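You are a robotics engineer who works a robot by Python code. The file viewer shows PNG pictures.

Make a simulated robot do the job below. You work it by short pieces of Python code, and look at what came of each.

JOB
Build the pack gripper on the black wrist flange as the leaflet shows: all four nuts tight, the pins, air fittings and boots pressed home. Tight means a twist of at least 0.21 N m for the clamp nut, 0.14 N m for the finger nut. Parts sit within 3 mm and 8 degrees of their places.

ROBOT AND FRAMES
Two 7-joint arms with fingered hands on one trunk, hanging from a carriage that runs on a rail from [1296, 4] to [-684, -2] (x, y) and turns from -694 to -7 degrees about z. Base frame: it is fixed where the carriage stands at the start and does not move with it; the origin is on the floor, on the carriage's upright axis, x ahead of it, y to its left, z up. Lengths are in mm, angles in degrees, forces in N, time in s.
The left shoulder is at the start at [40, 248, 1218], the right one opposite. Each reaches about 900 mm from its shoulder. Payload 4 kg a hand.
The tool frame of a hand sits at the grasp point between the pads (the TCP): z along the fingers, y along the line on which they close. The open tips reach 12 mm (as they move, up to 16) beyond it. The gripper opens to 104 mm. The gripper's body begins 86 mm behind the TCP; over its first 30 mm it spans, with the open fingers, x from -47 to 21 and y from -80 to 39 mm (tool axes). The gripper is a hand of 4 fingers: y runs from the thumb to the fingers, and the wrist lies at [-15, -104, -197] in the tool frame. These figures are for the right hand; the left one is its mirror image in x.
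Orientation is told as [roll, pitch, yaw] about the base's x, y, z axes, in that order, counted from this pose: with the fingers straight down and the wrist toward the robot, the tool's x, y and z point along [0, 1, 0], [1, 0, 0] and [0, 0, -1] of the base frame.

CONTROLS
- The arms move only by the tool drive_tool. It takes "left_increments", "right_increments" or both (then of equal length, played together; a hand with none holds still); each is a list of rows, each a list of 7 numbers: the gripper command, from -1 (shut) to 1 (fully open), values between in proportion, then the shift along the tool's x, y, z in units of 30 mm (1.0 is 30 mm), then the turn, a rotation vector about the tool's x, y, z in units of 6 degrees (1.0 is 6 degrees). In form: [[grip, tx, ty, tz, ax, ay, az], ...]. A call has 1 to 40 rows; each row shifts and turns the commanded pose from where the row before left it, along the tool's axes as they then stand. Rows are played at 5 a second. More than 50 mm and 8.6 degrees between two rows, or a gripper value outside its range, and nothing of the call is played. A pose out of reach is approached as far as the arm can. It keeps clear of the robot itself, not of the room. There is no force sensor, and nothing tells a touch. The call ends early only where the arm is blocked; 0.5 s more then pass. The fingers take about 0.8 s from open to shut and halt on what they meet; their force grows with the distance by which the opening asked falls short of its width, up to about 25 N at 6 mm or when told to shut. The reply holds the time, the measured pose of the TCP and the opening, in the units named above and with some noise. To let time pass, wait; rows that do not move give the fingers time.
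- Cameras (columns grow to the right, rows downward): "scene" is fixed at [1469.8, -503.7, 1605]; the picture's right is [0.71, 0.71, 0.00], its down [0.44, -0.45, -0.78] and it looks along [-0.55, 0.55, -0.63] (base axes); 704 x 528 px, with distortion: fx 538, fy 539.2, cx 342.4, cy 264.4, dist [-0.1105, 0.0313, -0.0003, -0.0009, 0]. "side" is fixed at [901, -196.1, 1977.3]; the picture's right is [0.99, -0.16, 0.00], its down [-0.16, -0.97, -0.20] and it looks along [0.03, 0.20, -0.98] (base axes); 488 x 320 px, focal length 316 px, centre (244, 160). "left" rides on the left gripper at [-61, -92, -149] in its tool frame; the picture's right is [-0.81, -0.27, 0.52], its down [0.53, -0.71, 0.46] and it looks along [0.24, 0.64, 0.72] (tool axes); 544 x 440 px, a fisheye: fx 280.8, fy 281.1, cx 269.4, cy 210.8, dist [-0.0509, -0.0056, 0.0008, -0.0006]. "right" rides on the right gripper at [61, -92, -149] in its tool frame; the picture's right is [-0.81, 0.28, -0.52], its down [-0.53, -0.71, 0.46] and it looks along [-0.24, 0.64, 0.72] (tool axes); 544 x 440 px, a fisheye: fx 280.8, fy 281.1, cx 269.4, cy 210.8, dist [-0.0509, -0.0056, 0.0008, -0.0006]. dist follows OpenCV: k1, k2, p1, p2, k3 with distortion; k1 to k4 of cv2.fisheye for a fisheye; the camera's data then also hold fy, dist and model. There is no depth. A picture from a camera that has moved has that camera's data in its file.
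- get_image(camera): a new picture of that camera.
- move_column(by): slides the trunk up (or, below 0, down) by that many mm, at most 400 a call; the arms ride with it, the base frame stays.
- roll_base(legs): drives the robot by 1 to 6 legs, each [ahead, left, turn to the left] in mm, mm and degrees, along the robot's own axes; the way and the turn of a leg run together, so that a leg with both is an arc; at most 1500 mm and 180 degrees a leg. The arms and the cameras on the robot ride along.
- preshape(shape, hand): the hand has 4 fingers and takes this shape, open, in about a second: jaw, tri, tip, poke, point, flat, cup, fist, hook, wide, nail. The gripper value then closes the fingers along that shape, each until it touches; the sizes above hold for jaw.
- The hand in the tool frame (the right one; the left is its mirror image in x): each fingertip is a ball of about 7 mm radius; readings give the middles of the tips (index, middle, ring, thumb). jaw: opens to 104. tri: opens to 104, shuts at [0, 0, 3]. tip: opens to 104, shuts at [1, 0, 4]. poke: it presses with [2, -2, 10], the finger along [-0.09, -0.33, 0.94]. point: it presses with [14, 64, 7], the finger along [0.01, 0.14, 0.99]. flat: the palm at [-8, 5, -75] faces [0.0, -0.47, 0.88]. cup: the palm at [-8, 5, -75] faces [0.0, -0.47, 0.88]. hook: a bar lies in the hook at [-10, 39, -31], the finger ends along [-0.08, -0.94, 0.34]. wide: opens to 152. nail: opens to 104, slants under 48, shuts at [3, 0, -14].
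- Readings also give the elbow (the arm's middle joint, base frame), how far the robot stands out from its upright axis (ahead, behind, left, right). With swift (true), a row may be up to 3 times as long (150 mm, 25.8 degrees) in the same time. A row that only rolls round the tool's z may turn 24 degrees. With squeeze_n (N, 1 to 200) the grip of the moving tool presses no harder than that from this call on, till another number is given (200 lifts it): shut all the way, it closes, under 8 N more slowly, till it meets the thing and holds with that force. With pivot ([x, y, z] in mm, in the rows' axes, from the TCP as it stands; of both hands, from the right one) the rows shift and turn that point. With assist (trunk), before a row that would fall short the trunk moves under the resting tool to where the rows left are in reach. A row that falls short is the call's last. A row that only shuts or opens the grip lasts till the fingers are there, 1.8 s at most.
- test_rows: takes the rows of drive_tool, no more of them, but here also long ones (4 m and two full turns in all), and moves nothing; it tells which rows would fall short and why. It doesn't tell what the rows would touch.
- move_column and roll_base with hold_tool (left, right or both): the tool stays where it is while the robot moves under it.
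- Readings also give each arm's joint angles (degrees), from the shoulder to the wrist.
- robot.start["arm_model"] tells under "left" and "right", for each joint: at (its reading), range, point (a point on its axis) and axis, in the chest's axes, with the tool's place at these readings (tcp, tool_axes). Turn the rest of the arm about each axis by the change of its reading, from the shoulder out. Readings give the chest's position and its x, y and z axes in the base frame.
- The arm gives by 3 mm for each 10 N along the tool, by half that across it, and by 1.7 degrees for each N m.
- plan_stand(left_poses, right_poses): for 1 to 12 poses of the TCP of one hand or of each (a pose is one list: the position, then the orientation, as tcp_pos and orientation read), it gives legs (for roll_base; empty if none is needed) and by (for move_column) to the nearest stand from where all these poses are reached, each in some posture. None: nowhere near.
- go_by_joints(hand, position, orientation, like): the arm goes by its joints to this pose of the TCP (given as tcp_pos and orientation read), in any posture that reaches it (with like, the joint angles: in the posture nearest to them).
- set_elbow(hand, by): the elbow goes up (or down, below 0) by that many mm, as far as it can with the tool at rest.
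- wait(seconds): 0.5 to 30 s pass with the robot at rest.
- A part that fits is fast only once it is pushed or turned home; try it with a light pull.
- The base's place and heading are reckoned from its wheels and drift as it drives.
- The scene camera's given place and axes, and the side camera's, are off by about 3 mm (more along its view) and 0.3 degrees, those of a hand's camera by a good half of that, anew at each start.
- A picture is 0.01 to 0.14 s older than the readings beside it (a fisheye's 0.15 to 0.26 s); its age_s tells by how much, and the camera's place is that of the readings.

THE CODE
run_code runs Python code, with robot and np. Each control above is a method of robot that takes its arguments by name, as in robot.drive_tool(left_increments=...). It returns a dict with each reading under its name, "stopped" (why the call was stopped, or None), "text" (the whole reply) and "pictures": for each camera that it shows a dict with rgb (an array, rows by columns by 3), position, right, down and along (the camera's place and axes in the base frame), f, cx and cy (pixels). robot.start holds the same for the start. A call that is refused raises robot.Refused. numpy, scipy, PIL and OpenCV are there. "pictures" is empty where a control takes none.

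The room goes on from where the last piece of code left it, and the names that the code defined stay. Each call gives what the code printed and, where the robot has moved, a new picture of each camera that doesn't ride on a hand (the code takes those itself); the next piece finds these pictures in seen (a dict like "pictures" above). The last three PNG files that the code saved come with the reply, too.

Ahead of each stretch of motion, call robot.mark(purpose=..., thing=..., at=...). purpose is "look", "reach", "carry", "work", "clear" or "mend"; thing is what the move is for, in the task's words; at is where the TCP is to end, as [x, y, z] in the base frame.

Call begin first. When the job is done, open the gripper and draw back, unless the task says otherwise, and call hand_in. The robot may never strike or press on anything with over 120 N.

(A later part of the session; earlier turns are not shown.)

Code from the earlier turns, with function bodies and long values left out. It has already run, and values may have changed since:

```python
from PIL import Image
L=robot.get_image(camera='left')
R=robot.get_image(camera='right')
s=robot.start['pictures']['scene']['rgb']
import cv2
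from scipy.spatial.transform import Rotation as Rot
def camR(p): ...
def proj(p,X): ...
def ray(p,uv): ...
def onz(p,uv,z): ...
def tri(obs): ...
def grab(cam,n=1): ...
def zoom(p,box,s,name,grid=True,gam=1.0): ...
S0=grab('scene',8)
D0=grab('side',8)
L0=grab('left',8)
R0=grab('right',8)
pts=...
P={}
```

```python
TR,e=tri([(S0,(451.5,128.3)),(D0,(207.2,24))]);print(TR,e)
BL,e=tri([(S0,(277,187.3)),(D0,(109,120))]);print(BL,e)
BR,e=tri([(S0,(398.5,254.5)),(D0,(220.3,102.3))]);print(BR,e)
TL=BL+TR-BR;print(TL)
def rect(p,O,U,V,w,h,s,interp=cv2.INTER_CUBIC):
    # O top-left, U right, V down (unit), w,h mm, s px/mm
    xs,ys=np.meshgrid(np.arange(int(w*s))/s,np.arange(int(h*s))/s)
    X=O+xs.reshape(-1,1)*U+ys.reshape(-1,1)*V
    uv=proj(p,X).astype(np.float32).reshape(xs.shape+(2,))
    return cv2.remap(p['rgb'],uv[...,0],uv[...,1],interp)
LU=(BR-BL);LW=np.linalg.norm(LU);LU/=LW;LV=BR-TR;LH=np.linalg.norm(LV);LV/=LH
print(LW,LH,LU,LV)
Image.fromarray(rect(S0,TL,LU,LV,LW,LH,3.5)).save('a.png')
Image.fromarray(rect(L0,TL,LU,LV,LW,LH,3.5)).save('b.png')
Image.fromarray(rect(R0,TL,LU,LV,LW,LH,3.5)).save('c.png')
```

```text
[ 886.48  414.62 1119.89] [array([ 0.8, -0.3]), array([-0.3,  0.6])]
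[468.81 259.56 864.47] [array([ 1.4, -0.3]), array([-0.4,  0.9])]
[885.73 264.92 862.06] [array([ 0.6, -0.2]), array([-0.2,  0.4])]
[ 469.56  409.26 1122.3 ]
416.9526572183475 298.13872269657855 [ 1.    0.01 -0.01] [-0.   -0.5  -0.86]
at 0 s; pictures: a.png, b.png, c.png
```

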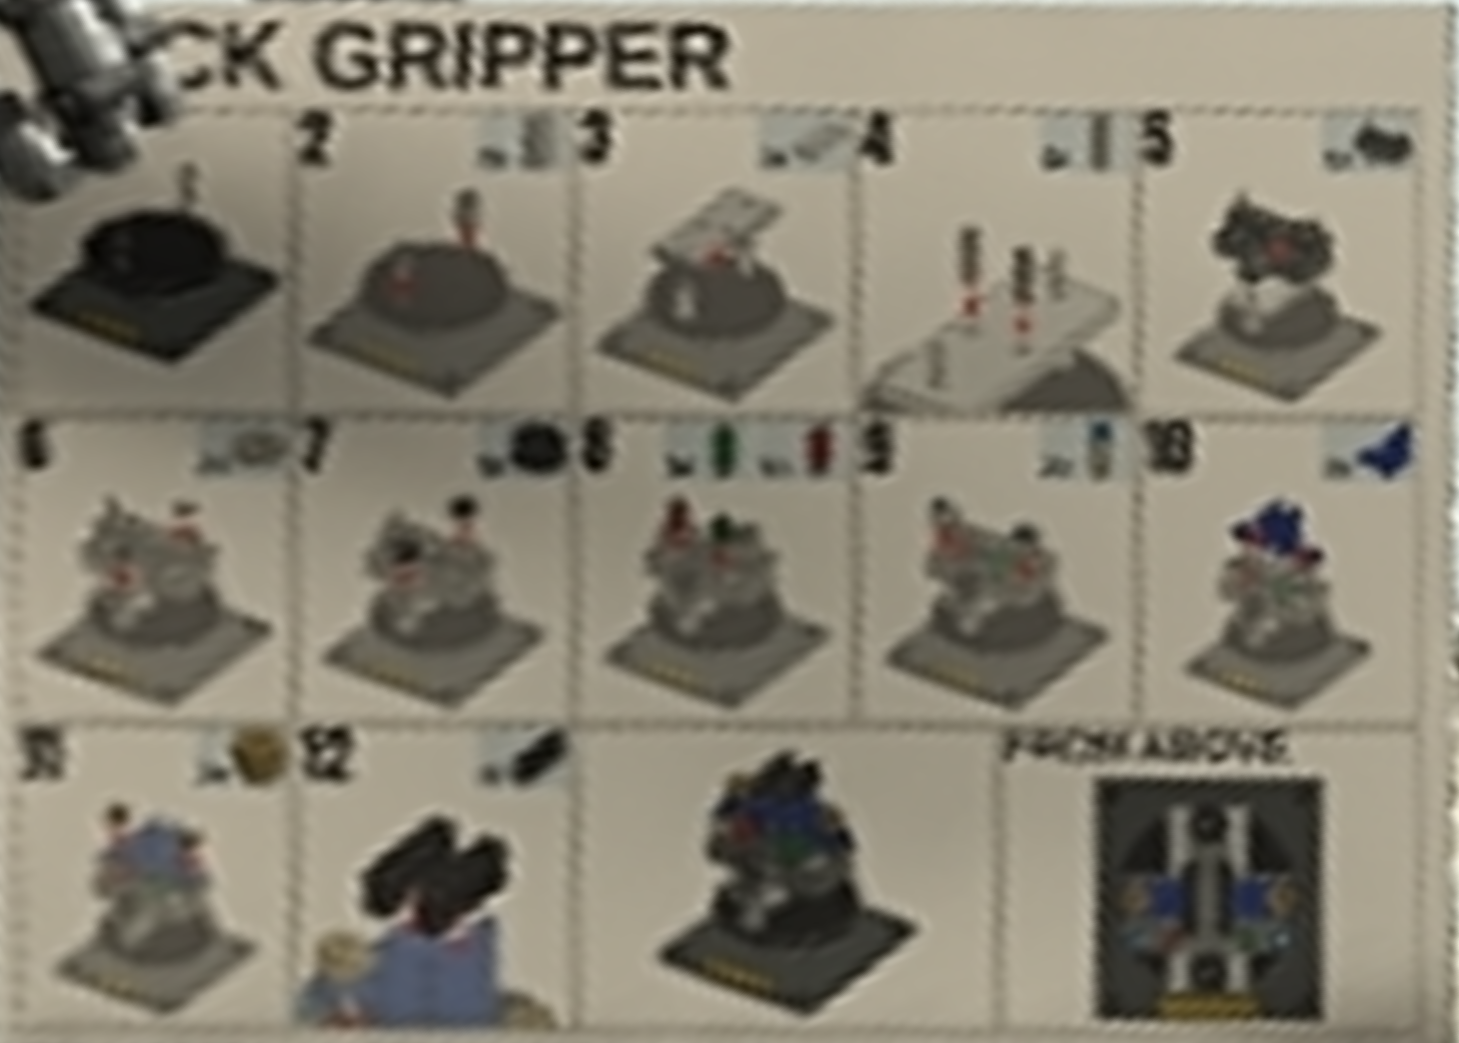

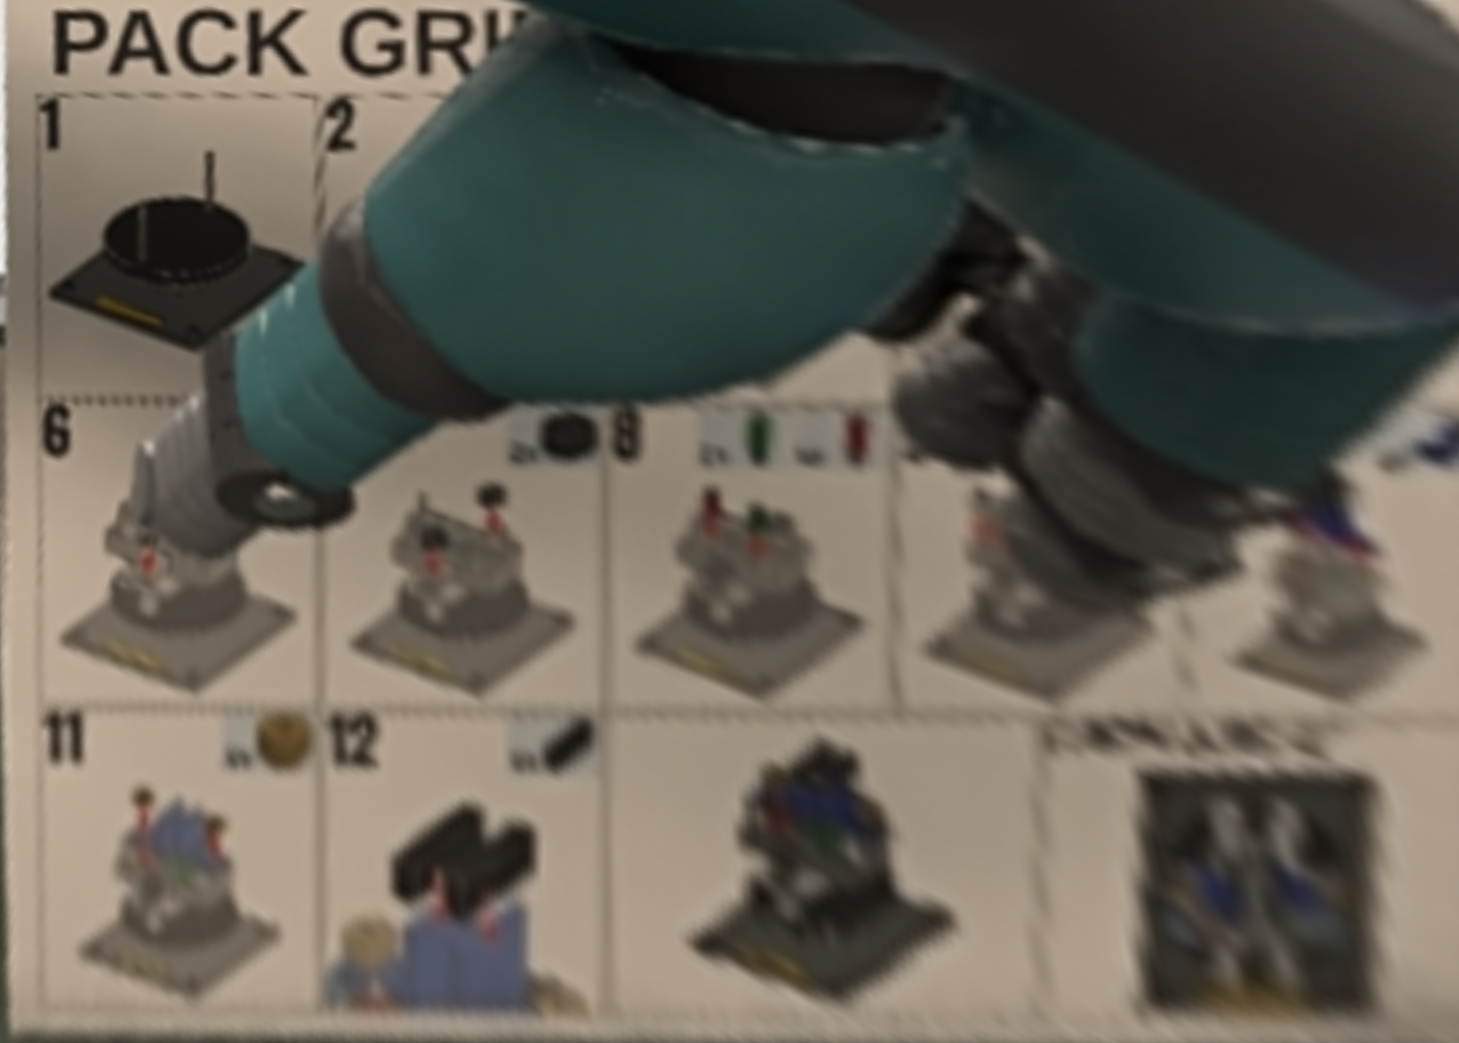

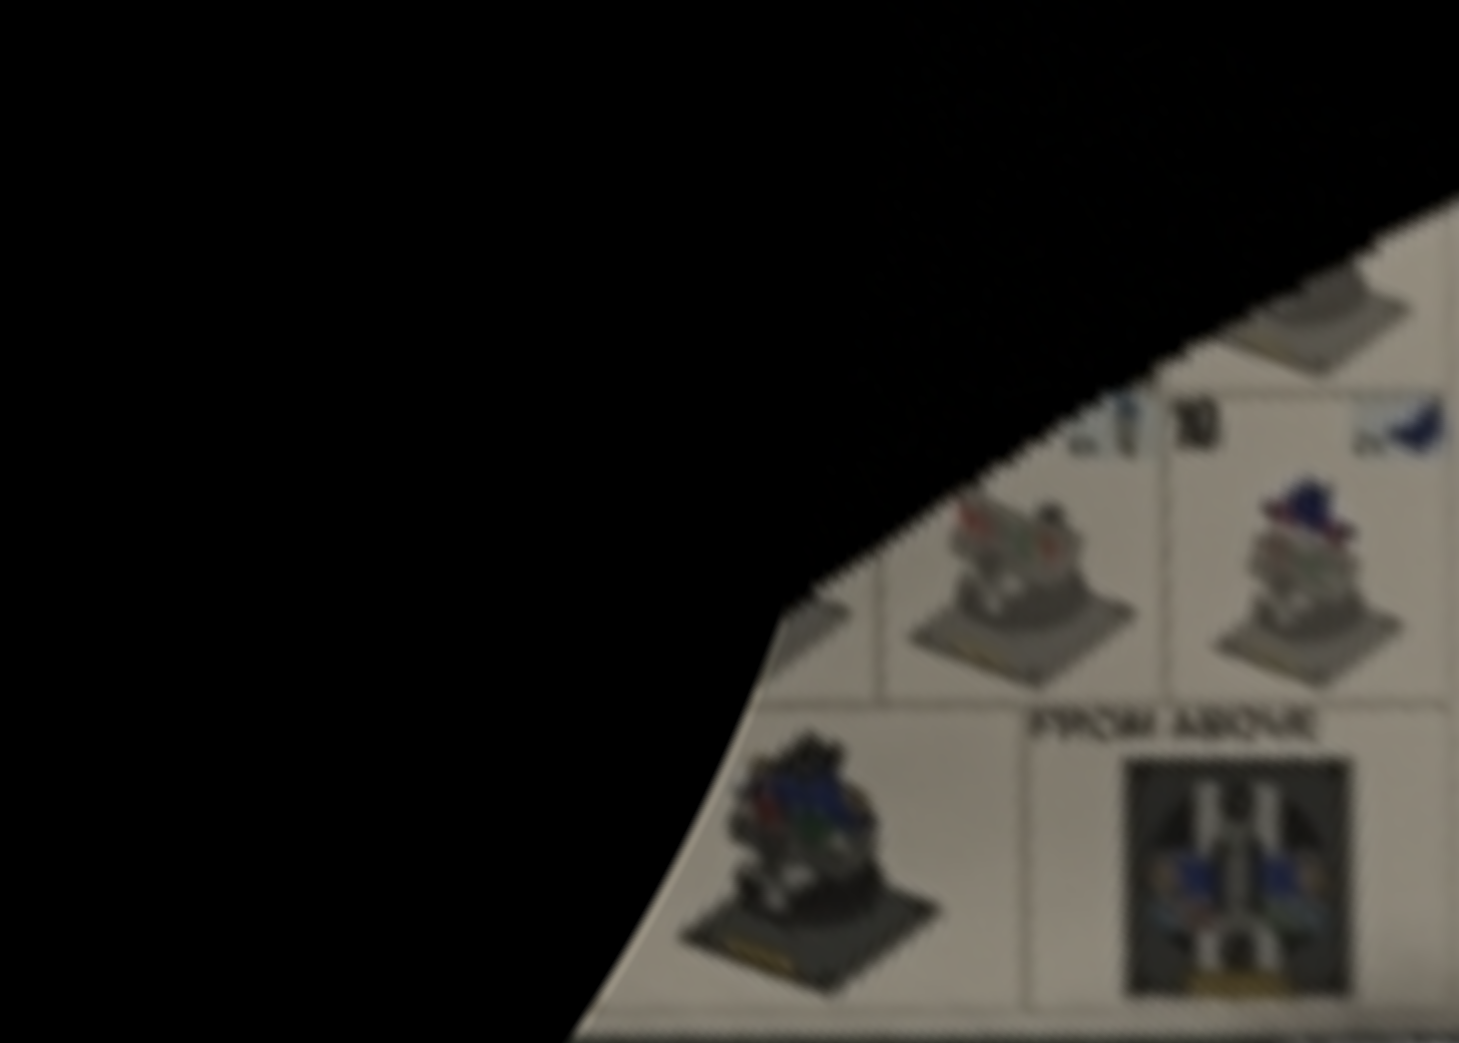

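```python
import time
R_0=np.array([[0,1,0],[1,0,0],[0,0,-1.]]).T
def Rof(rpy): return Rot.from_euler('xyz',rpy,degrees=True).as_matrix()@R_0
def rpyof(R): return Rot.from_matrix(R@R_0.T).as_euler('xyz',degrees=True)
AM=robot.start['arm_model']
def fk(h,q,full=False):
    m=AM[h];R=np.eye(3);t=np.zeros(3);pts=[];axs=[]
    for i in range(7):
        a=np.array(m['axis'][i]);p=np.array(m['point'][i])
        pts.append(R@p+t);axs.append(R@a)
        Ri=Rot.from_rotvec(a/np.linalg.norm(a)*np.radians(q[i]-m['at'][i])).as_matrix()
        t=R@(p-Ri@p)+t;R=R@Ri
    P=R@np.array(m['tcp'])+t;T=R@np.array(m['tool_axes']).T
    return (P,T,np.array(pts),np.array(axs)) if full else (P,T)
P_,T_,pts_,axs_=fk('right',AM['right']['at'],True)
print(np.linalg.norm(pts_[3]-pts_[1]),np.linalg.norm(pts_[5]-pts_[3]),T_.T@(pts_[5]-P_),T_.T@axs_[6])
for q in ([0,0,0,2,0,0,0],[0,0,0,90,0,0,0]):
    P_,T_,pts_,axs_=fk('right',q,True);print(P_,T_,pts_,axs_,sep='\n')
zoom(S0,(0,0,260,220),5,'a.png',gam=0.7)
```

```text
325.89848112564135 352.87448193373234 [ -14.92 -104.5  -197.3 ] [-0.   0.6  0.8]
[  24.72 -233.34 -898.39]
[[ 0.    0.82 -0.57]
 [ 1.   -0.    0.  ]
 [ 0.   -0.57 -0.82]]
[[  40.   -176.5     0.  ]
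 [  40.   -248.3     0.  ]
 [  40.01 -248.26  -97.35]
 [  70.75 -248.24 -324.44]
 [  43.91 -248.28 -437.99]
 [  52.28 -248.25 -676.83]
 [  54.21 -248.26 -731.78]]
[[ 0.   -1.    0.  ]
 [-1.    0.    0.  ]
 [-0.   -0.   -1.  ]
 [-0.   -1.    0.  ]
 [ 0.03 -0.   -1.  ]
 [-0.   -1.   -0.  ]
 [ 0.03 -0.   -1.  ]]
[ 642.75 -233.36 -390.48]
[[ 0.   0.6  0.8]
 [ 1.  -0.  -0. ]
 [ 0.   0.8 -0.6]]
[[  40.   -176.5     0.  ]
 [  40.   -248.3     0.  ]
 [  40.01 -248.26  -97.35]
 [  70.75 -248.24 -324.44]
 [ 183.3  -248.29 -355.24]
 [ 422.29 -248.27 -355.2 ]
 [ 477.27 -248.27 -355.19]]
[[ 0. -1.  0.]
 [-1.  0.  0.]
 [-0. -0. -1.]
 [-0. -1.  0.]
 [ 1. -0. -0.]
 [-0. -1. -0.]
 [ 1. -0. -0.]]
at 0 s; pictures: a.png
```

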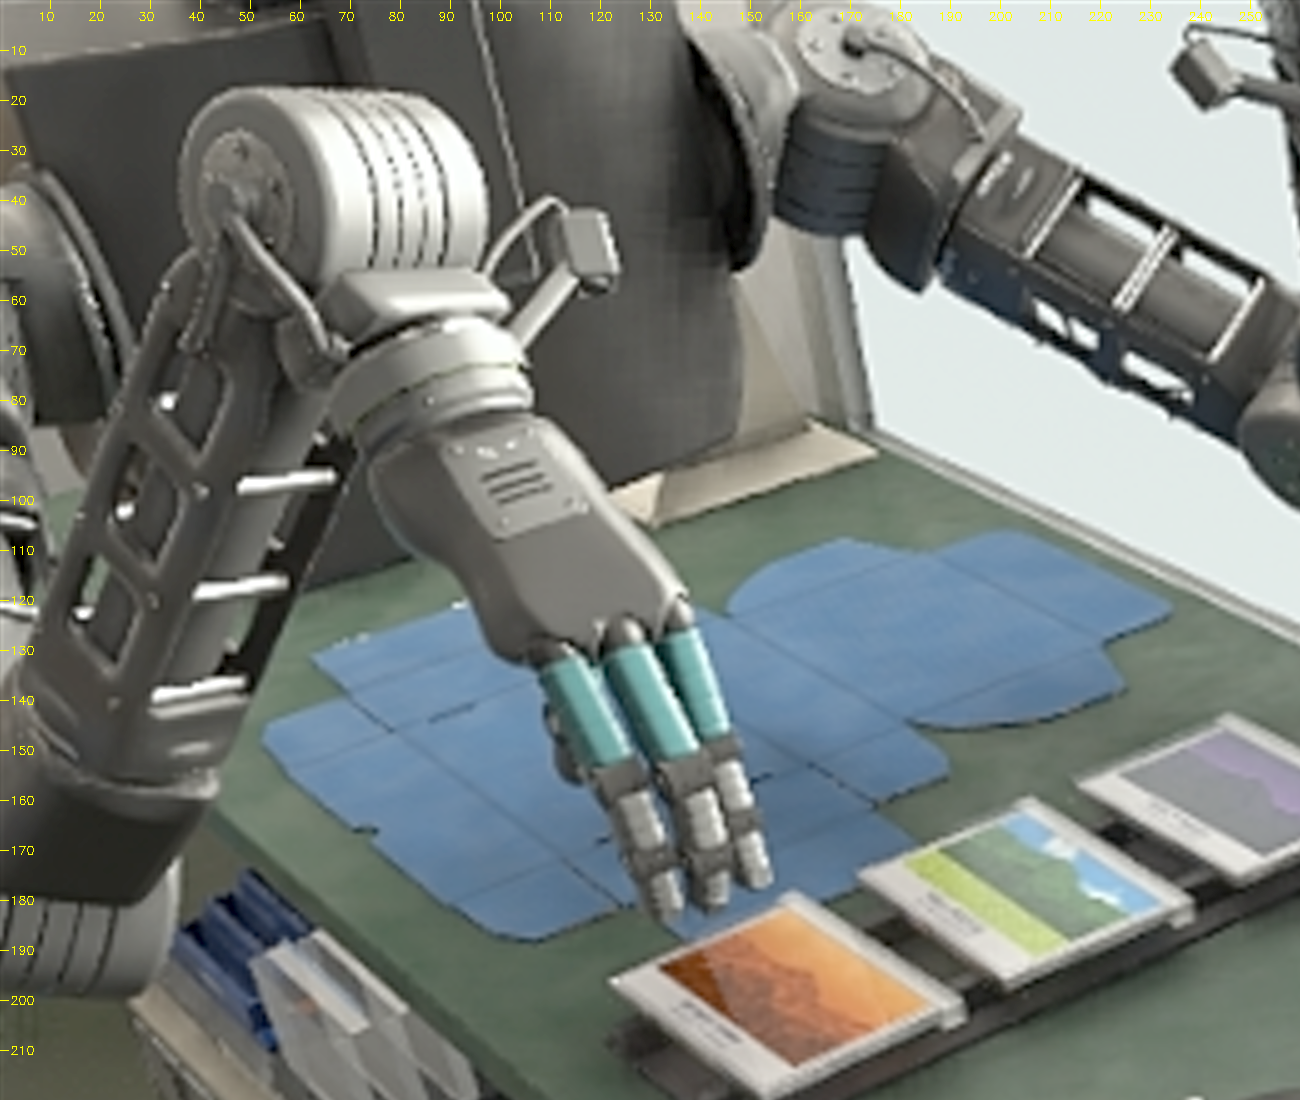

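```python
def Rx(a):a=np.radians(a);return np.array([[1,0,0],[0,np.cos(a),-np.sin(a)],[0,np.sin(a),np.cos(a)]])
def Ry(a):a=np.radians(a);return np.array([[np.cos(a),0,np.sin(a)],[0,1,0],[-np.sin(a),0,np.cos(a)]])
def Rz(a):a=np.radians(a);return np.array([[np.cos(a),-np.sin(a),0],[np.sin(a),np.cos(a),0],[0,0,1]])
SH=np.array([40,-248.3,0]);WT=np.array([-14.92,-104.5,-197.3])
_,T90,p90,_=fk('right',[0,0,0,90,0,0,0],True)
E0=p90[3]-SH;F90=p90[5]-p90[3]
q4s=np.linspace(12,144,400);d4=np.array([np.linalg.norm(E0+Ry(-(q-90))@F90) for q in q4s])
RNG=np.array(AM['right']['range'])
def ik_all(Pc,Tc,sw=np.arange(-180,180,5)):
    W=Pc+Tc@WT;v=W-SH;d=np.linalg.norm(v)
    if d>d4[0] or d<d4[-1]: return None
    q4=np.interp(-d,-d4,q4s);v0=E0+Ry(-(q4-90))@F90;n=v/d
    ax=np.cross(v0/d,n);s=np.linalg.norm(ax);Ra=Rot.from_rotvec(ax/s*np.arctan2(s,v0@n/d))
    R3=Rot.from_rotvec(np.radians(sw)[:,None]*n)*Ra
    e=-R3.as_euler('YXZ',degrees=True)
    M=R3.as_matrix();el=M@E0+SH
    Rw=np.transpose(M@Ry(-(q4-90)),(0,2,1))@Tc@T90.T
    w=Rot.from_matrix(Rw).as_euler('XYX',degrees=True)
    out=[]
    for alt in (0,1):
      ee=e.copy()
      if alt: ee[:,0]+=180;ee[:,2]+=180;ee[:,1]=180-ee[:,1]
      for br in (0,1):
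        ww=w.copy();ww[:,1]*=-1
        if br: ww[:,0]+=180;ww[:,2]+=180;ww[:,1]*=-1
        q=np.concatenate([ee,np.full((len(sw),1),q4),ww],1);q=(q+180)%360-180
        mg=np.minimum(q-RNG[:,0],RNG[:,1]-q);mg[:,3]=99
        out.append(np.concatenate([q,el,mg.min(1)[:,None],np.full((len(sw),1),br)],1))
    o=np.concatenate(out);return o[o[:,10]>0]
def tochest(P,T,st):
    Rc=Rz(st[1]);return Rc.T@(np.array(P,float)-np.array([st[0],0,st[2]])),Rc.T@T
o=ik_all(*tochest([612.4,-171.9,1160.2],Rof([0,0,0]),(0,0,1218)));print(o[np.argsort(np.abs(o[:,:7]-AM['right']['at']).sum(1))[:2]])
def ok(P,yaw,st,mg=4):
    Pc,Tc=tochest(P,Rof([0,0,yaw]),st);o=ik_all(Pc,Tc)
    if o is None or len(o)==0: return False
    W=Pc+Tc@WT
    if W[0]<170 and abs(W[1])<230 and W[2]>-330: return False
    g=(o[:,10]>mg)&(o[:,11]==0)&(o[:,8]<-200+np.maximum(0,o[:,7]-150))&(np.abs(o[:,1])<90)
    return g.any()
def yr(P,st):
    ys=[y for y in range(-150,231,10) if ok(P,y,st)]
    return (min(ys),max(ys),len(ys)) if ys else None
tg={'fl':(659,58,965),'flhi':(659,58,1080),'red':(1245,217,885),'brass1':(1199,-112,868),'brass2':(1206,268,868),'fing2':(1150,280,885),'pin2':(918,274,875),'air1':(673,184,880),'sp1':(771,-80,875)}
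for st in [(300,0,1400),(400,20,1450),(450,25,1450),(500,30,1450),(500,30,1550),(550,30,1550),(550,40,1550),(600,40,1600),(650,0,1450)]:
    print(st,{k:yr(v,st) for k,v in tg.items()})
print(onz(S0,(588,291),860),onz(S0,(415,481),860),onz(S0,(175,87),860))
```

```text
[[  60.2    15.26  -22.69   97.56   23.98 -112.61   25.93  328.43 -322.17 -132.51    2.39    0.  ]
 [  61.89   18.8   -26.33   97.56   28.72 -111.     29.42  327.77 -339.89 -122.5     4.      0.  ]]
(300, 0, 1400) {'fl': (-150, 230, 35), 'flhi': (-150, 230, 36), 'red': None, 'brass1': None, 'brass2': None, 'fing2': None, 'pin2': None, 'air1': (-20, 140, 17), 'sp1': (-150, 210, 34)}
(400, 20, 1450) {'fl': (-150, 230, 34), 'flhi': (-150, 230, 30), 'red': None, 'brass1': None, 'brass2': None, 'fing2': None, 'pin2': (10, 80, 8), 'air1': (-150, 230, 36), 'sp1': (-150, 230, 39)}
(450, 25, 1450) {'fl': (-150, 230, 26), 'flhi': (-150, 230, 24), 'red': None, 'brass1': (-50, 50, 11), 'brass2': None, 'fing2': None, 'pin2': (-20, 120, 15), 'air1': (-150, 230, 37), 'sp1': (-150, 230, 39)}
(500, 30, 1450) {'fl': (-150, 230, 21), 'flhi': (-150, 230, 19), 'red': None, 'brass1': (-90, 90, 19), 'brass2': None, 'fing2': None, 'pin2': (-40, 150, 20), 'air1': (-150, 230, 37), 'sp1': (-150, 230, 39)}
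(500, 30, 1550) {'fl': (-150, 230, 39), 'flhi': (-150, 230, 21), 'red': None, 'brass1': (-40, 40, 9), 'brass2': None, 'fing2': None, 'pin2': (10, 100, 10), 'air1': (-150, 220, 26), 'sp1': (-150, 230, 39)}
(550, 30, 1550) {'fl': (-150, 230, 39), 'flhi': (-150, 230, 16), 'red': None, 'brass1': (-70, 70, 15), 'brass2': None, 'fing2': None, 'pin2': (0, 120, 13), 'air1': (-150, 210, 21), 'sp1': (-150, 230, 39)}
(550, 40, 1550) {'fl': (-150, 230, 39), 'flhi': (-150, 230, 16), 'red': None, 'brass1': (-90, 80, 18), 'brass2': None, 'fing2': None, 'pin2': (-20, 140, 17), 'air1': (-150, 230, 29), 'sp1': (-150, 230, 39)}
(600, 40, 1600) {'fl': (-150, 230, 39), 'flhi': (-150, 230, 10), 'red': None, 'brass1': (-80, 80, 17), 'brass2': None, 'fing2': None, 'pin2': (10, 130, 13), 'air1': (40, 200, 17), 'sp1': (-150, 230, 39)}
(650, 0, 1450) {'fl': None, 'flhi': None, 'red': None, 'brass1': (-90, 100, 20), 'brass2': None, 'fing2': None, 'pin2': (40, 110, 8), 'air1': (20, 170, 16), 'sp1': (-150, 230, 39)}
[1252.46  455.42  860.  ] [1257.8  -136.72  860.  ] [-406.77  466.89  860.  ]
at 0 s; pictures: none, as the robot has not moved
```

```python
def vint(p1,uv1,p2,uv2):
    d1=ray(p1,uv1);d2=ray(p2,uv2)
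    t=np.linalg.solve(np.array([d1[:2],-d2[:2]]).T,(p2['position']-p1['position'])[:2])
    return p1['position']+t[0]*d1,p2['position']+t[1]*d2
print(vint(S0,(337.5,70),D0,(70,20)));print(vint(S0,(355,70),D0,(84,18)))
def onx(p,uv,x):
    d=ray(p,uv);o=p['position'];return o+d*(x-o[0])/d[0]
def ony(p,uv,y):
    d=ray(p,uv);o=p['position'];return o+d*(y-o[1])/d[1]
for x in (60,90,120): print(x,onx(S0,(60,118),x),onx(S0,(122,98),x),onx(S0,(147,88),x))
print(onz(D0,(305,42),860),onz(D0,(225,52),860),onz(D0,(30,78),860))
zoom(S0,(480,200,704,420),4,'a.png',gam=0.7);zoom(D0,(0,0,488,320),3,'b.png',gam=0.8)
```

```text
(array([ 506.69,  447.3 , 1143.71]), array([ 506.69,  447.3 , 1182.01]))
(array([ 516.34,  501.5 , 1132.99]), array([ 516.34,  501.5 , 1115.03]))
60 [  60.   -113.16 1060.73] [  60.     61.8  1060.94] [  60.    139.61 1066.79]
90 [  90.   -121.47 1072.31] [  90.     49.77 1072.52] [  90.    125.92 1078.24]
120 [ 120.   -129.79 1083.89] [ 120.     37.73 1084.09] [ 120.    112.23 1089.69]
[1250.73  461.71  860.  ] [935.   469.67 860.  ] [183.74 481.85 860.  ]
at 0 s; pictures: a.png, b.png
```

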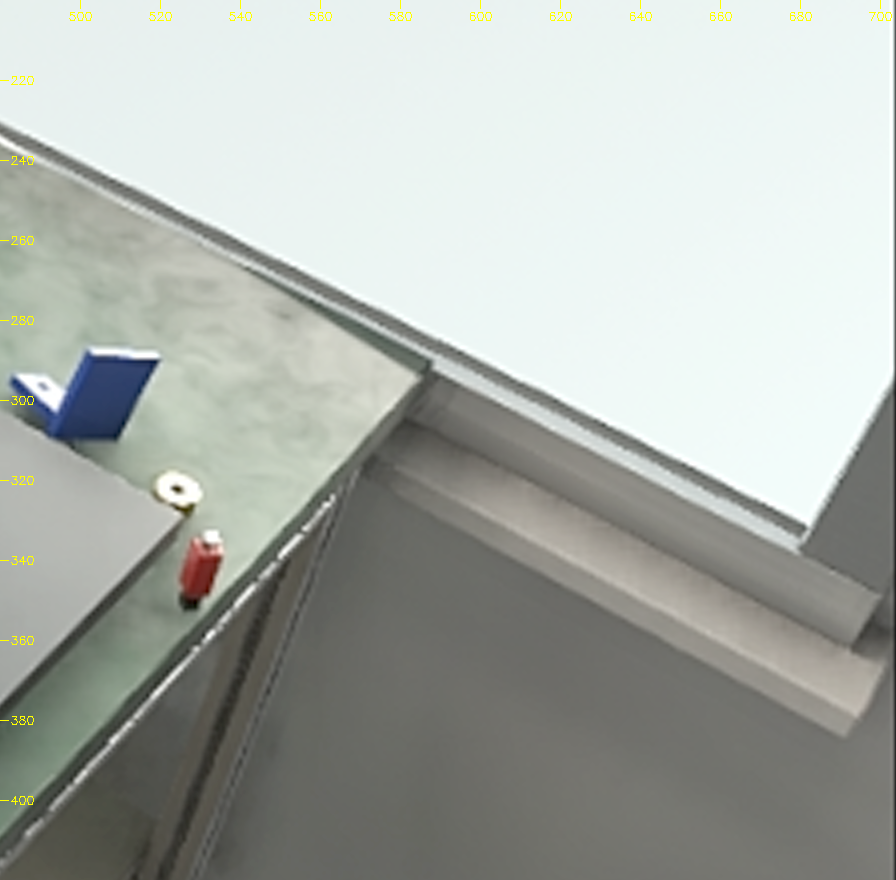

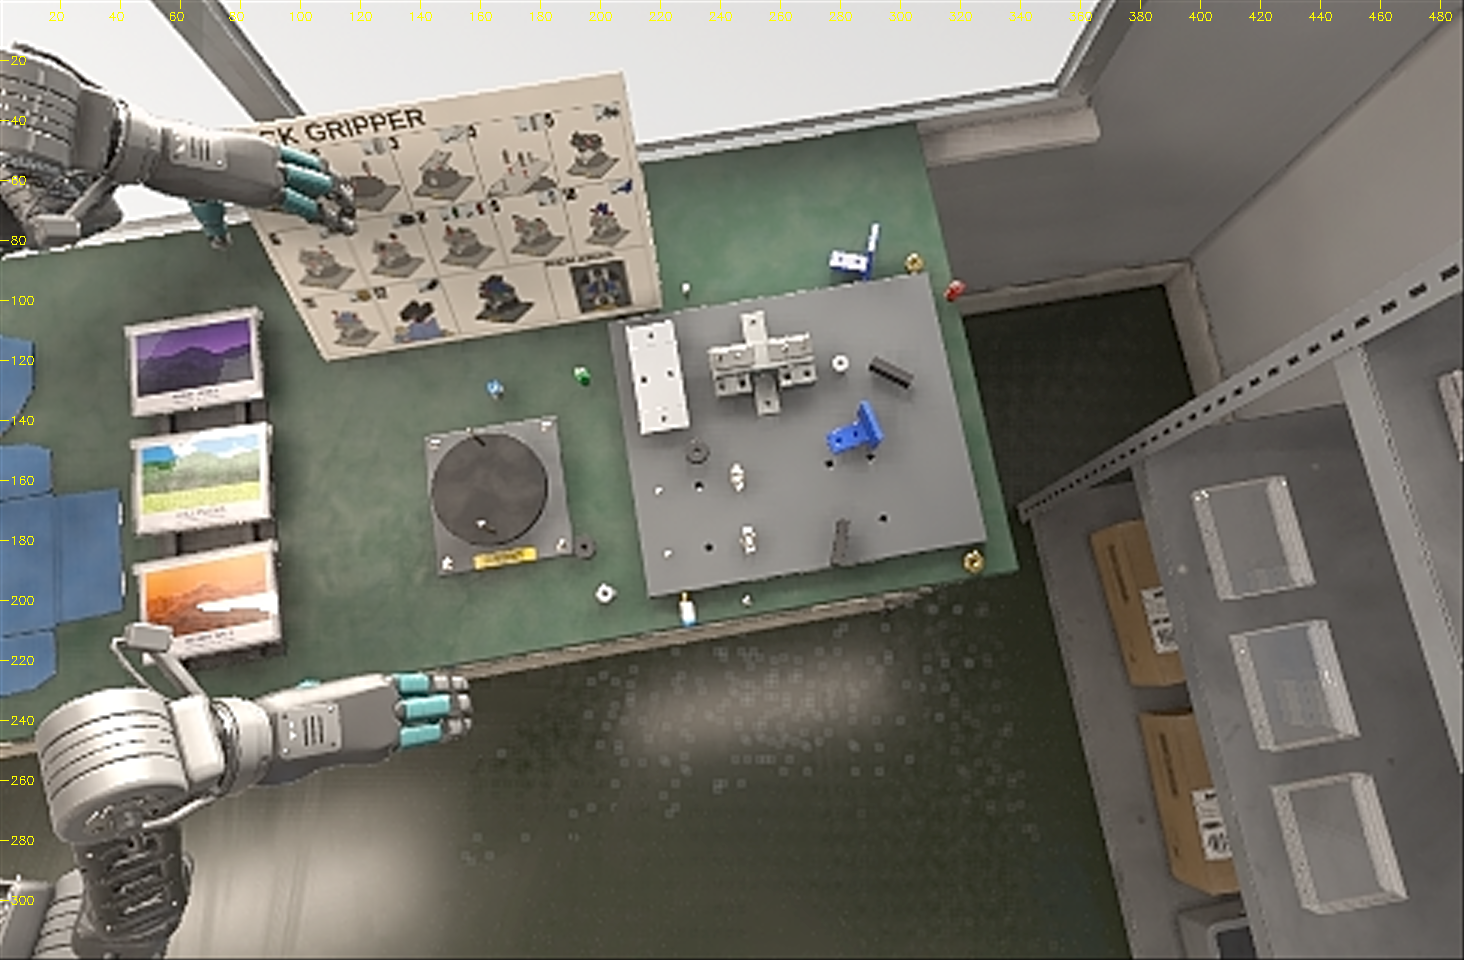

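```python
def ok(P,yaw,st,mg=6):
    Pc,Tc=tochest(P,Rof([0,0,yaw]),st);o=ik_all(Pc,Tc)
    if o is None or len(o)==0: return False
    W=Pc+Tc@WT
    if np.linalg.norm(W-SH)>665: return False
    if W[0]<165 and abs(W[1])<250 and W[2]>-230: return False
    g=(o[:,10]>mg)&(o[:,11]==0)&(o[:,8]<-200+np.maximum(0,o[:,7]-150))&(np.abs(o[:,1])<100)
    return g.any()
def yr(P,st):
    ys=[y for y in range(-90,181,10) if ok(P,y,st)]
    s=[];
    for y in ys:
        if s and s[-1][1]==y-10: s[-1][1]=y
        else: s.append([y,y])
    return s
tg={'flF':(659,6,965),'flB':(659,110,965),'flL':(609,58,1010),'flhi':(659,58,1080),'pin2':(918,274,875),'body':(993,166,905),'sp2':(1085,144,890),'boot2':(1143,125,890),'brass1':(1199,-112,868),'red':(1245,217,885)}
for st in [(380,20,1400),(400,30,1400),(400,40,1400),(430,40,1420),(430,50,1420),(400,50,1400),(450,60,1420),(400,60,1380)]:
    print(st,{k:yr(v,st) for k,v in tg.items()})
print(robot.plan_stand(right_poses=[[659,6,965,0,0,0],[659,110,965,0,0,90],[659,58,1080,0,0,0],[993,166,905,0,0,90],[918,274,875,0,0,60],[1085,144,890,0,0,30]])['text'])
```

```text
(380, 20, 1400) {'flF': [[-90, 180]], 'flB': [[-90, -70], [-20, 180]], 'flL': [[-90, -50], [70, 180]], 'flhi': [[-90, -60], [-10, 10], [90, 180]], 'pin2': [[0, 80]], 'body': [[-30, 90]], 'sp2': [[10, 40]], 'boot2': [], 'brass1': [], 'red': []}
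(400, 30, 1400) {'flF': [[-90, 40], [70, 180]], 'flB': [[-90, -50], [-20, 180]], 'flL': [[-90, -50], [110, 180]], 'flhi': [[-90, -40], [130, 180]], 'pin2': [[-30, 120]], 'body': [[-60, 130]], 'sp2': [[-30, 80]], 'boot2': [[-10, 50]], 'brass1': [[-40, 40]], 'red': []}
(400, 40, 1400) {'flF': [[-90, 10], [110, 180]], 'flB': [[-90, 180]], 'flL': [[-90, -50], [140, 180]], 'flhi': [[-90, -20], [150, 180]], 'pin2': [[-50, 140]], 'body': [[-90, 160]], 'sp2': [[-60, 110]], 'boot2': [[-40, 80]], 'brass1': [[-60, 60]], 'red': []}
(430, 40, 1420) {'flF': [[-90, 50], [90, 180]], 'flB': [[-90, 180]], 'flL': [[-90, -60], [130, 180]], 'flhi': [[-90, -40], [150, 180]], 'pin2': [[-50, 150]], 'body': [[-90, 170]], 'sp2': [[-60, 110]], 'boot2': [[-50, 90]], 'brass1': [[-70, 70]], 'red': []}
(430, 50, 1420) {'flF': [[-90, 40], [120, 180]], 'flB': [[-90, 180]], 'flL': [[-90, -60], [160, 180]], 'flhi': [[-90, -40], [180, 180]], 'pin2': [[-80, 180]], 'body': [[-90, 180]], 'sp2': [[-90, 140]], 'boot2': [[-70, 110]], 'brass1': [[-90, 80]], 'red': []}
(400, 50, 1400) {'flF': [[-90, 0], [130, 180]], 'flB': [[-90, 180]], 'flL': [[-90, -50], [160, 180]], 'flhi': [[-90, -40], [180, 180]], 'pin2': [[-80, 170]], 'body': [[-90, 180]], 'sp2': [[-80, 130]], 'boot2': [[-60, 100]], 'brass1': [[-80, 70]], 'red': []}
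(450, 60, 1420) {'flF': [[-90, 50], [150, 180]], 'flB': [[-90, 180]], 'flL': [[-90, -60], [180, 180]], 'flhi': [[-90, -50]], 'pin2': [[-80, 180]], 'body': [[-70, 180]], 'sp2': [[-90, 180]], 'boot2': [[-90, 140]], 'brass1': [[-90, 100]], 'red': [[-20, 60]]}
(400, 60, 1380) {'flF': [[-90, -60], [170, 180]], 'flB': [[-90, -10], [130, 180]], 'flL': [[-90, -50]], 'flhi': [[-90, -90]], 'pin2': [[-70, 180]], 'body': [[-90, 180]], 'sp2': [[-90, 160]], 'boot2': [[-90, 120]], 'brass1': [[-90, 80]], 'red': [[-10, 40]]}
legs: [[821.9, 2.6, 0.0]]
by: 100.0
at 0 s; pictures: scene, side
```

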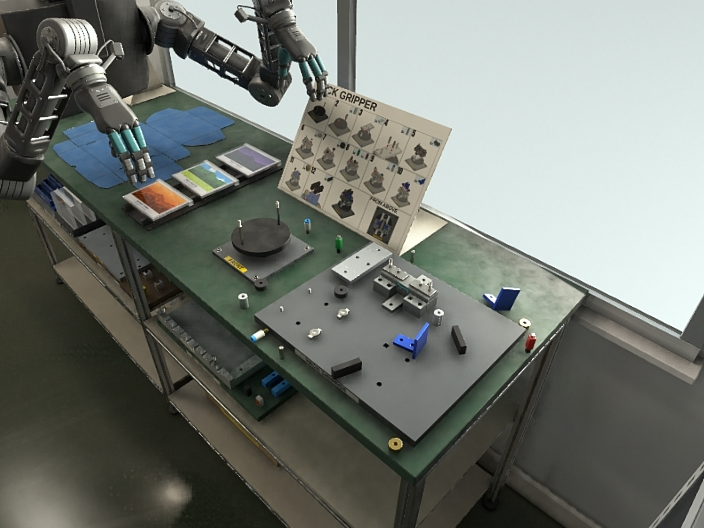

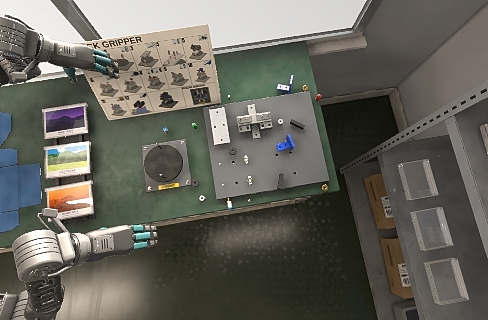

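```python
res=[]
fl=[(659,6,950),(659,110,950),(609,58,1010),(709,58,1010),(659,58,1075)]
pk={'plate':((868,165,885),[0]),'pin2':((918,274,875),[50,70]),'body':((993,166,905),[90]),'sp2':((1085,144,890),[0,30,60]),'boot2':((1143,125,890),[-30,45]),'brass1':((1199,-112,868),[0]),'f1':((1095,55,905),[0,90]),'boot1':((1065,-68,890),[-20,70]),'air1':((673,184,880),[30,60])}
for x in range(250,501,50):
  for h in (0,15,25,35,45):
    for z in (1400,1450,1500,1550):
        st=(x,h,z)
        n=sum(ok(p,y,st,5) for p in fl for y in (0,30,60,90,120))
        if n<21: continue
        r=[k for k,(p,ys) in pk.items() if any(ok(p,y,st) for y in ys)]
        res.append((n,len(r),st,r))
for r in sorted(res,key=lambda r:-(r[0]+r[1]))[:30]: print(r)
```

```text
(np.int64(25), 9, (450, 45, 1550), ['plate', 'pin2', 'body', 'sp2', 'boot2', 'brass1', 'f1', 'boot1', 'air1'])
(np.int64(25), 9, (500, 35, 1550), ['plate', 'pin2', 'body', 'sp2', 'boot2', 'brass1', 'f1', 'boot1', 'air1'])
(np.int64(25), 9, (500, 45, 1550), ['plate', 'pin2', 'body', 'sp2', 'boot2', 'brass1', 'f1', 'boot1', 'air1'])
(np.int64(25), 7, (400, 45, 1550), ['plate', 'pin2', 'body', 'sp2', 'f1', 'boot1', 'air1'])
(np.int64(25), 7, (450, 35, 1550), ['plate', 'pin2', 'body', 'sp2', 'f1', 'boot1', 'air1'])
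(np.int64(25), 7, (500, 25, 1550), ['plate', 'pin2', 'body', 'sp2', 'f1', 'boot1', 'air1'])
(np.int64(25), 5, (300, 45, 1500), ['plate', 'pin2', 'f1', 'boot1', 'air1'])
(np.int64(25), 5, (350, 25, 1450), ['plate', 'pin2', 'f1', 'boot1', 'air1'])
(np.int64(25), 5, (350, 35, 1500), ['plate', 'pin2', 'f1', 'boot1', 'air1'])
(np.int64(23), 7, (350, 45, 1500), ['plate', 'pin2', 'body', 'sp2', 'f1', 'boot1', 'air1'])
(np.int64(25), 5, (350, 45, 1550), ['plate', 'pin2', 'f1', 'boot1', 'air1'])
(np.int64(21), 9, (400, 35, 1450), ['plate', 'pin2', 'body', 'sp2', 'boot2', 'brass1', 'f1', 'boot1', 'air1'])
(np.int64(21), 9, (400, 45, 1500), ['plate', 'pin2', 'body', 'sp2', 'boot2', 'brass1', 'f1', 'boot1', 'air1'])
(np.int64(21), 9, (450, 25, 1450), ['plate', 'pin2', 'body', 'sp2', 'boot2', 'brass1', 'f1', 'boot1', 'air1'])
(np.int64(21), 9, (450, 35, 1500), ['plate', 'pin2', 'body', 'sp2', 'boot2', 'brass1', 'f1', 'boot1', 'air1'])
(np.int64(21), 9, (500, 15, 1450), ['plate', 'pin2', 'body', 'sp2', 'boot2', 'brass1', 'f1', 'boot1', 'air1'])
(np.int64(21), 9, (500, 25, 1500), ['plate', 'pin2', 'body', 'sp2', 'boot2', 'brass1', 'f1', 'boot1', 'air1'])
(np.int64(21), 9, (500, 35, 1500), ['plate', 'pin2', 'body', 'sp2', 'boot2', 'brass1', 'f1', 'boot1', 'air1'])
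(np.int64(25), 4, (300, 25, 1400), ['plate', 'pin2', 'boot1', 'air1'])
(np.int64(24), 5, (300, 35, 1450), ['plate', 'pin2', 'f1', 'boot1', 'air1'])
(np.int64(22), 7, (350, 35, 1450), ['plate', 'pin2', 'body', 'sp2', 'f1', 'boot1', 'air1'])
(np.int64(22), 7, (400, 25, 1450), ['plate', 'pin2', 'body', 'sp2', 'f1', 'boot1', 'air1'])
(np.int64(22), 7, (400, 35, 1500), ['plate', 'pin2', 'body', 'sp2', 'f1', 'boot1', 'air1'])
(np.int64(25), 4, (400, 35, 1550), ['plate', 'f1', 'boot1', 'air1'])
(np.int64(22), 7, (450, 15, 1450), ['plate', 'pin2', 'body', 'sp2', 'f1', 'boot1', 'air1'])
(np.int64(22), 7, (450, 25, 1500), ['plate', 'pin2', 'body', 'sp2', 'f1', 'boot1', 'air1'])
(np.int64(25), 4, (450, 25, 1550), ['plate', 'f1', 'boot1', 'air1'])
(np.int64(21), 8, (500, 15, 1500), ['plate', 'pin2', 'body', 'sp2', 'brass1', 'f1', 'boot1', 'air1'])
(np.int64(25), 4, (500, 15, 1550), ['plate', 'f1', 'boot1', 'air1'])
(np.int64(24), 4, (250, 35, 1400), ['plate', 'pin2', 'boot1', 'air1'])
at 0 s; pictures: none, as the robot has not moved
```

```python
ST=(480,40,1540)
def show(h,q,st):
    P_,T_,pts_,axs_=fk(h,q,True);Rc=Rz(st[1]);o=np.array([st[0],0,st[2]])
    print(q,'chest tcp',P_,'rpy',rpyof(T_),'| base: elbow',Rc@pts_[3]+o,'wrist',Rc@pts_[5]+o,'tcp',Rc@P_+o)
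for q in ([-15,12,-25,130,0,-40,0],[-25,15,-20,125,20,-30,20],[-30,15,-15,125,30,-50,20],[-30,18,-15,120,35,-40,20]):
    show('left',q,ST)
```

```text
[-15, 12, -25, 130, 0, -40, 0] chest tcp [ 453.99   44.34 -322.27] rpy [  5.03 -34.22 -30.1 ] | base: elbow [ 273.03  221.89 1223.67] wrist [ 604.94  289.51 1322.56] tcp [ 799.28  325.79 1217.73]
[-25, 15, -20, 125, 20, -30, 20] chest tcp [ 399.34   39.93 -392.18] rpy [-36.44 -21.13  -2.42] | base: elbow [ 221.33  203.4  1241.32] wrist [ 561.36  297.37 1249.88] tcp [ 760.25  287.28 1147.82]
[-30, 15, -15, 125, 30, -50, 20] chest tcp [ 320.19   61.94 -459.57] rpy [-37.35   3.48  -5.79] | base: elbow [ 200.91  189.49 1251.99] wrist [ 532.62  308.55 1234.23] tcp [ 685.46  253.26 1080.43]
[-30, 18, -15, 120, 35, -40, 20] chest tcp [ 331.29   72.22 -480.26] rpy [-40.63   1.29  -2.39] | base: elbow [ 192.06  203.48 1255.82] wrist [ 521.73  317.25 1202.  ] tcp [ 687.36  268.27 1059.74]
at 0 s; pictures: none, as the robot has not moved
```

```python
for q in ([5,14,-28,138,10,-75,10],[0,12,-25,138,20,-80,20],[-5,12,-28,138,10,-65,20],[-10,14,-25,140,10,-70,15]):
    show('left',q,ST)
LAST=dict(robot.start)
CMD={}
def upd(r):
    global LAST
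    if 'right_tcp_pos' in r: LAST=r
    return r
def meas(h='right',r=None):
    r=r or LAST;return np.array(r[h+'_tcp_pos'],float),Rof(r[h+'_orientation'])
def sync(h='right'):
    p,R=meas(h);CMD[h]=[p,R,CMD.get(h,[0,0,1.0])[2]]
sync('left');sync('right')
def rows_to(poses,h='right'):
    p,R,g=CMD[h];rows=[]
    for (p2,R2,g2) in poses:
        rows.append([float(g2)]+list(R.T@(p2-p)/30)+list(np.degrees(Rot.from_matrix(R.T@R2).as_rotvec())/6));p,R=p2,R2
    return [[float(x) for x in r] for r in rows]
from scipy.spatial.transform import Slerp
def path(wps,h='right',v=36,w=7.0,rnd=0.35,ease=True):
    # wps: list of (pos,R,grip); one flowing path, corners rounded
    K=[tuple(CMD[h])]+[(np.array(a,float),b,c) for a,b,c in wps]
    s=[0]
    for a,b in zip(K[:-1],K[1:]):
        s.append(s[-1]+max(np.linalg.norm(b[0]-a[0])/v,np.degrees(Rot.from_matrix(a[1].T@b[1]).magnitude())/w,1e-3))
    s=np.array(s);T=s[-1]
    n=max(1,int(np.ceil(T+(1.0 if ease and T>1.5 else 0))))
    if ease and n>=3:
        st=np.ones(n);st[0]=0.6;st[-1]=0.4;u=np.cumsum(st)/st.sum()*T
    else: u=np.arange(1,n+1)/n*T
    u=np.clip(u,0,T)
    sl=Slerp(s,Rot.from_matrix([k[1] for k in K]));PP=np.array([k[0] for k in K])
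    f=lambda t:np.array([np.interp(t,s,PP[:,i]) for i in range(3)])
    out=[]
    for t in u:
        d=min(rnd,t,T-t);out.append(((f(t-d)+f(t)+f(t+d))/3,sl(t).as_matrix(),np.interp(t,s,[k[2] for k in K])))
    return out
def play(poses,h='right',quiet=False,**kw):
    r=None
    for i in range(0,len(poses),40):
        ch=poses[i:i+40]
        r=upd(robot.drive_tool(**{h+'_increments':rows_to(ch,h)},**kw));CMD[h]=[np.array(ch[-1][0],float),ch[-1][1],ch[-1][2]]
        if r['stopped']: print('STOPPED',r['stopped']);print(r['text']);break
    if not quiet: rep(h)
    return r
def rep(h='right'):
    p,R=meas(h);print('t',LAST['clock'],'tcp',p,'rpy',LAST[h+'_orientation'],'err',p-CMD[h][0],np.degrees(Rot.from_matrix(R@CMD[h][1].T).as_rotvec()),'w',LAST[h+'_grip_width'],'q',LAST[h+'_joint angles'])
def test(poses,h='right'):
    print(robot.test_rows(**{h+'_increments':rows_to(poses[:40],h)})['text'])
```

```text
[5, 14, -28, 138, 10, -75, 10] chest tcp [ 445.11   35.97 -232.67] rpy [ -1.08 -22.75 -29.4 ] | base: elbow [ 351.56  300.51 1225.3 ] wrist [ 624.81  300.36 1448.59] tcp [ 797.85  313.67 1307.33]
[0, 12, -25, 138, 20, -80, 20] chest tcp [ 400.26   19.06 -262.8 ] rpy [-19.94 -11.67 -21.88] | base: elbow [ 337.2   275.74 1219.97] wrist [ 617.12  306.08 1432.69] tcp [ 774.36  271.88 1277.2 ]
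[-5, 12, -28, 138, 10, -65, 20] chest tcp [ 418.37    6.57 -258.94] rpy [-18.95 -22.81 -18.23] | base: elbow [ 316.09  256.19 1218.53] wrist [ 612.36  284.8  1408.07] tcp [ 796.27  273.96 1281.06]
[-10, 14, -25, 140, 10, -70, 15] chest tcp [ 395.39   43.38 -296.53] rpy [-12.71 -16.15 -20.57] | base: elbow [ 287.43  248.52 1222.07] wrist [ 591.42  291.25 1396.1 ] tcp [ 755.    287.38 1243.47]
at 0 s; pictures: none, as the robot has not moved
```

```python
robot.mark(purpose='reach',thing='spacer',at=[1085,144,1000])
r=upd(robot.move_column(by=322,hold_tool='right'));print(r['text'])
sync('left');sync('right')
ps=path([([480,40,1540-110],Rof([0,-40,-30]),1.0)],'left')
test(ps,'left')
```

```text
clock: 5.3
left_tcp_pos: [551.6, 275.9, 1472.0]
left_orientation: [0.0, -0.1, 0.0]
left_grip_width: 103.5
left_shape: jaw
left_fingertips: [[-6.3, 57.7, 2.9], [11.0, 58.3, 4.9], [28.5, 59.7, -0.4], [0.3, -58.9, 2.2]]
left_joint angles: [50.8, 30.8, -12.9, 111.8, 36.4, -115.0, 23.9]
left_elbow: [278.0, 408.8, 1380.9]
right_tcp_pos: [613.8, -171.9, 1158.1]
right_orientation: [0.1, 0.0, 0.0]
right_grip_width: 103.5
right_shape: jaw
right_fingertips: [[6.5, 58.3, 3.1], [-10.4, 59.2, 3.7], [-27.8, 59.6, 0.1], [0.1, -59.5, 2.6]]
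right_joint angles: [27.5, 21.2, -30.4, 94.0, 13.4, -75.0, 30.9]
right_elbow: [206.1, -351.5, 1275.4]
trunk travel left (down, up): [-662.0, 101.0]
robot x, y, heading: [1.2, -0.1, 0.1]
stands out: [689.0, 94.0, 485.0, 429.0]
chest position: [-0.9, -0.8, 1539.1]
chest axes: [[1.0, 0.0, -0.0001], [0.0, 1.0, 0.0], [0.0001, 0.0, 1.0]]
every row is in reach
left fingertips at the last pose, as now bent (base frame): [[518.0, 12.0, 1467.0], [528.0, 26.0, 1467.0], [534.0, 42.0, 1470.0], [442.0, 62.0, 1393.0]]
at 5 s; pictures: scene, side
```

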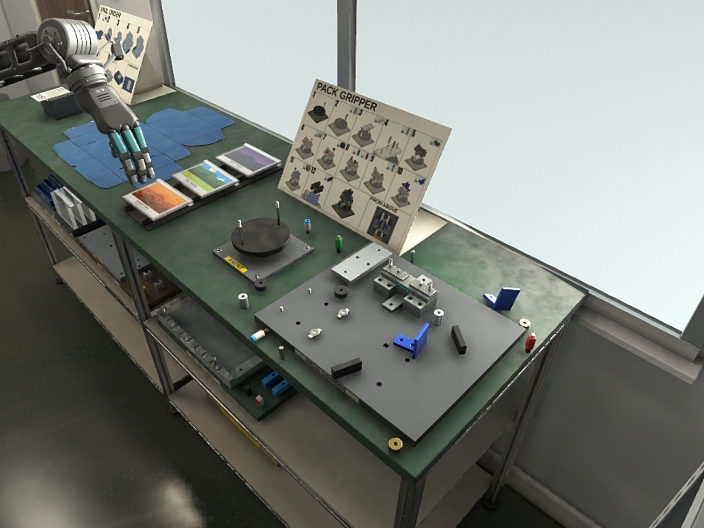

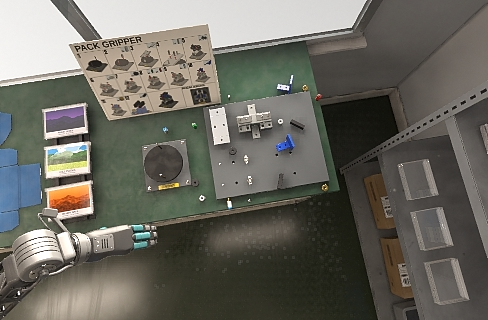

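```python
S1=grab('scene',12);D1=grab('side',12);R1=grab('right',8)
r=play(ps,'left');print(r['text'])
```

```text
STOPPED stopped in row 4 (left hand): the arm was blocked; the commanded pose is now the measured one
clock: 6.4
left_tcp_pos: [540.5, 236.0, 1466.5]
left_orientation: [-1.3, -6.6, -4.7]
left_grip_width: 103.5
left_shape: jaw
left_fingertips: [[-6.3, 57.7, 2.9], [11.0, 58.3, 4.9], [27.2, 60.3, 0.1], [0.3, -58.9, 2.2]]
left_joint angles: [47.7, 35.3, -17.1, 119.8, 40.9, -106.4, 30.0]
left_elbow: [259.4, 430.4, 1379.8]
right_tcp_pos: [613.4, -171.8, 1158.6]
right_orientation: [0.1, 0.0, 0.0]
right_grip_width: 103.5
right_shape: jaw
right_fingertips: [[6.5, 58.3, 3.1], [-10.4, 59.2, 3.7], [-27.8, 59.6, 0.1], [0.1, -59.5, 2.6]]
right_joint angles: [27.5, 21.2, -30.5, 94.0, 13.3, -75.0, 31.0]
right_elbow: [209.2, -352.1, 1280.5]
left joints allow a turn about the tool's z of: [200.0, -140.0]
trunk travel left (down, up): [-662.0, 101.0]
robot x, y, heading: [1.2, -0.1, 0.1]
stands out: [688.0, 94.0, 507.0, 429.0]
chest position: [0.4, -0.3, 1539.8]
chest axes: [[1.0, 0.0001, -0.0002], [-0.0001, 1.0, -0.0005], [0.0002, 0.0005, 1.0]]
stopped in row 4 (left hand): the arm was blocked; the commanded pose is now the measured one
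t 6.4 tcp [ 540.5  236.  1466.5] rpy [-1.3, -6.6, -4.7] err [ 60.5 196.   36.5] [ 8.87 32.49 24.05] w 103.5 q [47.7, 35.3, -17.1, 119.8, 40.9, -106.4, 30.0]
clock: 6.4
left_tcp_pos: [540.5, 236.0, 1466.5]
left_orientation: [-1.3, -6.6, -4.7]
left_grip_width: 103.5
left_shape: jaw
left_fingertips: [[-6.3, 57.7, 2.9], [11.0, 58.3, 4.9], [27.2, 60.3, 0.1], [0.3, -58.9, 2.2]]
left_joint angles: [47.7, 35.3, -17.1, 119.8, 40.9, -106.4, 30.0]
left_elbow: [259.4, 430.4, 1379.8]
right_tcp_pos: [613.4, -171.8, 1158.6]
right_orientation: [0.1, 0.0, 0.0]
right_grip_width: 103.5
right_shape: jaw
right_fingertips: [[6.5, 58.3, 3.1], [-10.4, 59.2, 3.7], [-27.8, 59.6, 0.1], [0.1, -59.5, 2.6]]
right_joint angles: [27.5, 21.2, -30.5, 94.0, 13.3, -75.0, 31.0]
right_elbow: [209.2, -352.1, 1280.5]
left joints allow a turn about the tool's z of: [200.0, -140.0]
trunk travel left (down, up): [-662.0, 101.0]
robot x, y, heading: [1.2, -0.1, 0.1]
stands out: [688.0, 94.0, 507.0, 429.0]
chest position: [0.4, -0.3, 1539.8]
chest axes: [[1.0, 0.0001, -0.0002], [-0.0001, 1.0, -0.0005], [0.0002, 0.0005, 1.0]]
stopped in row 4 (left hand): the arm was blocked; the commanded pose is now the measured one
at 6 s; pictures: scene, side
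```

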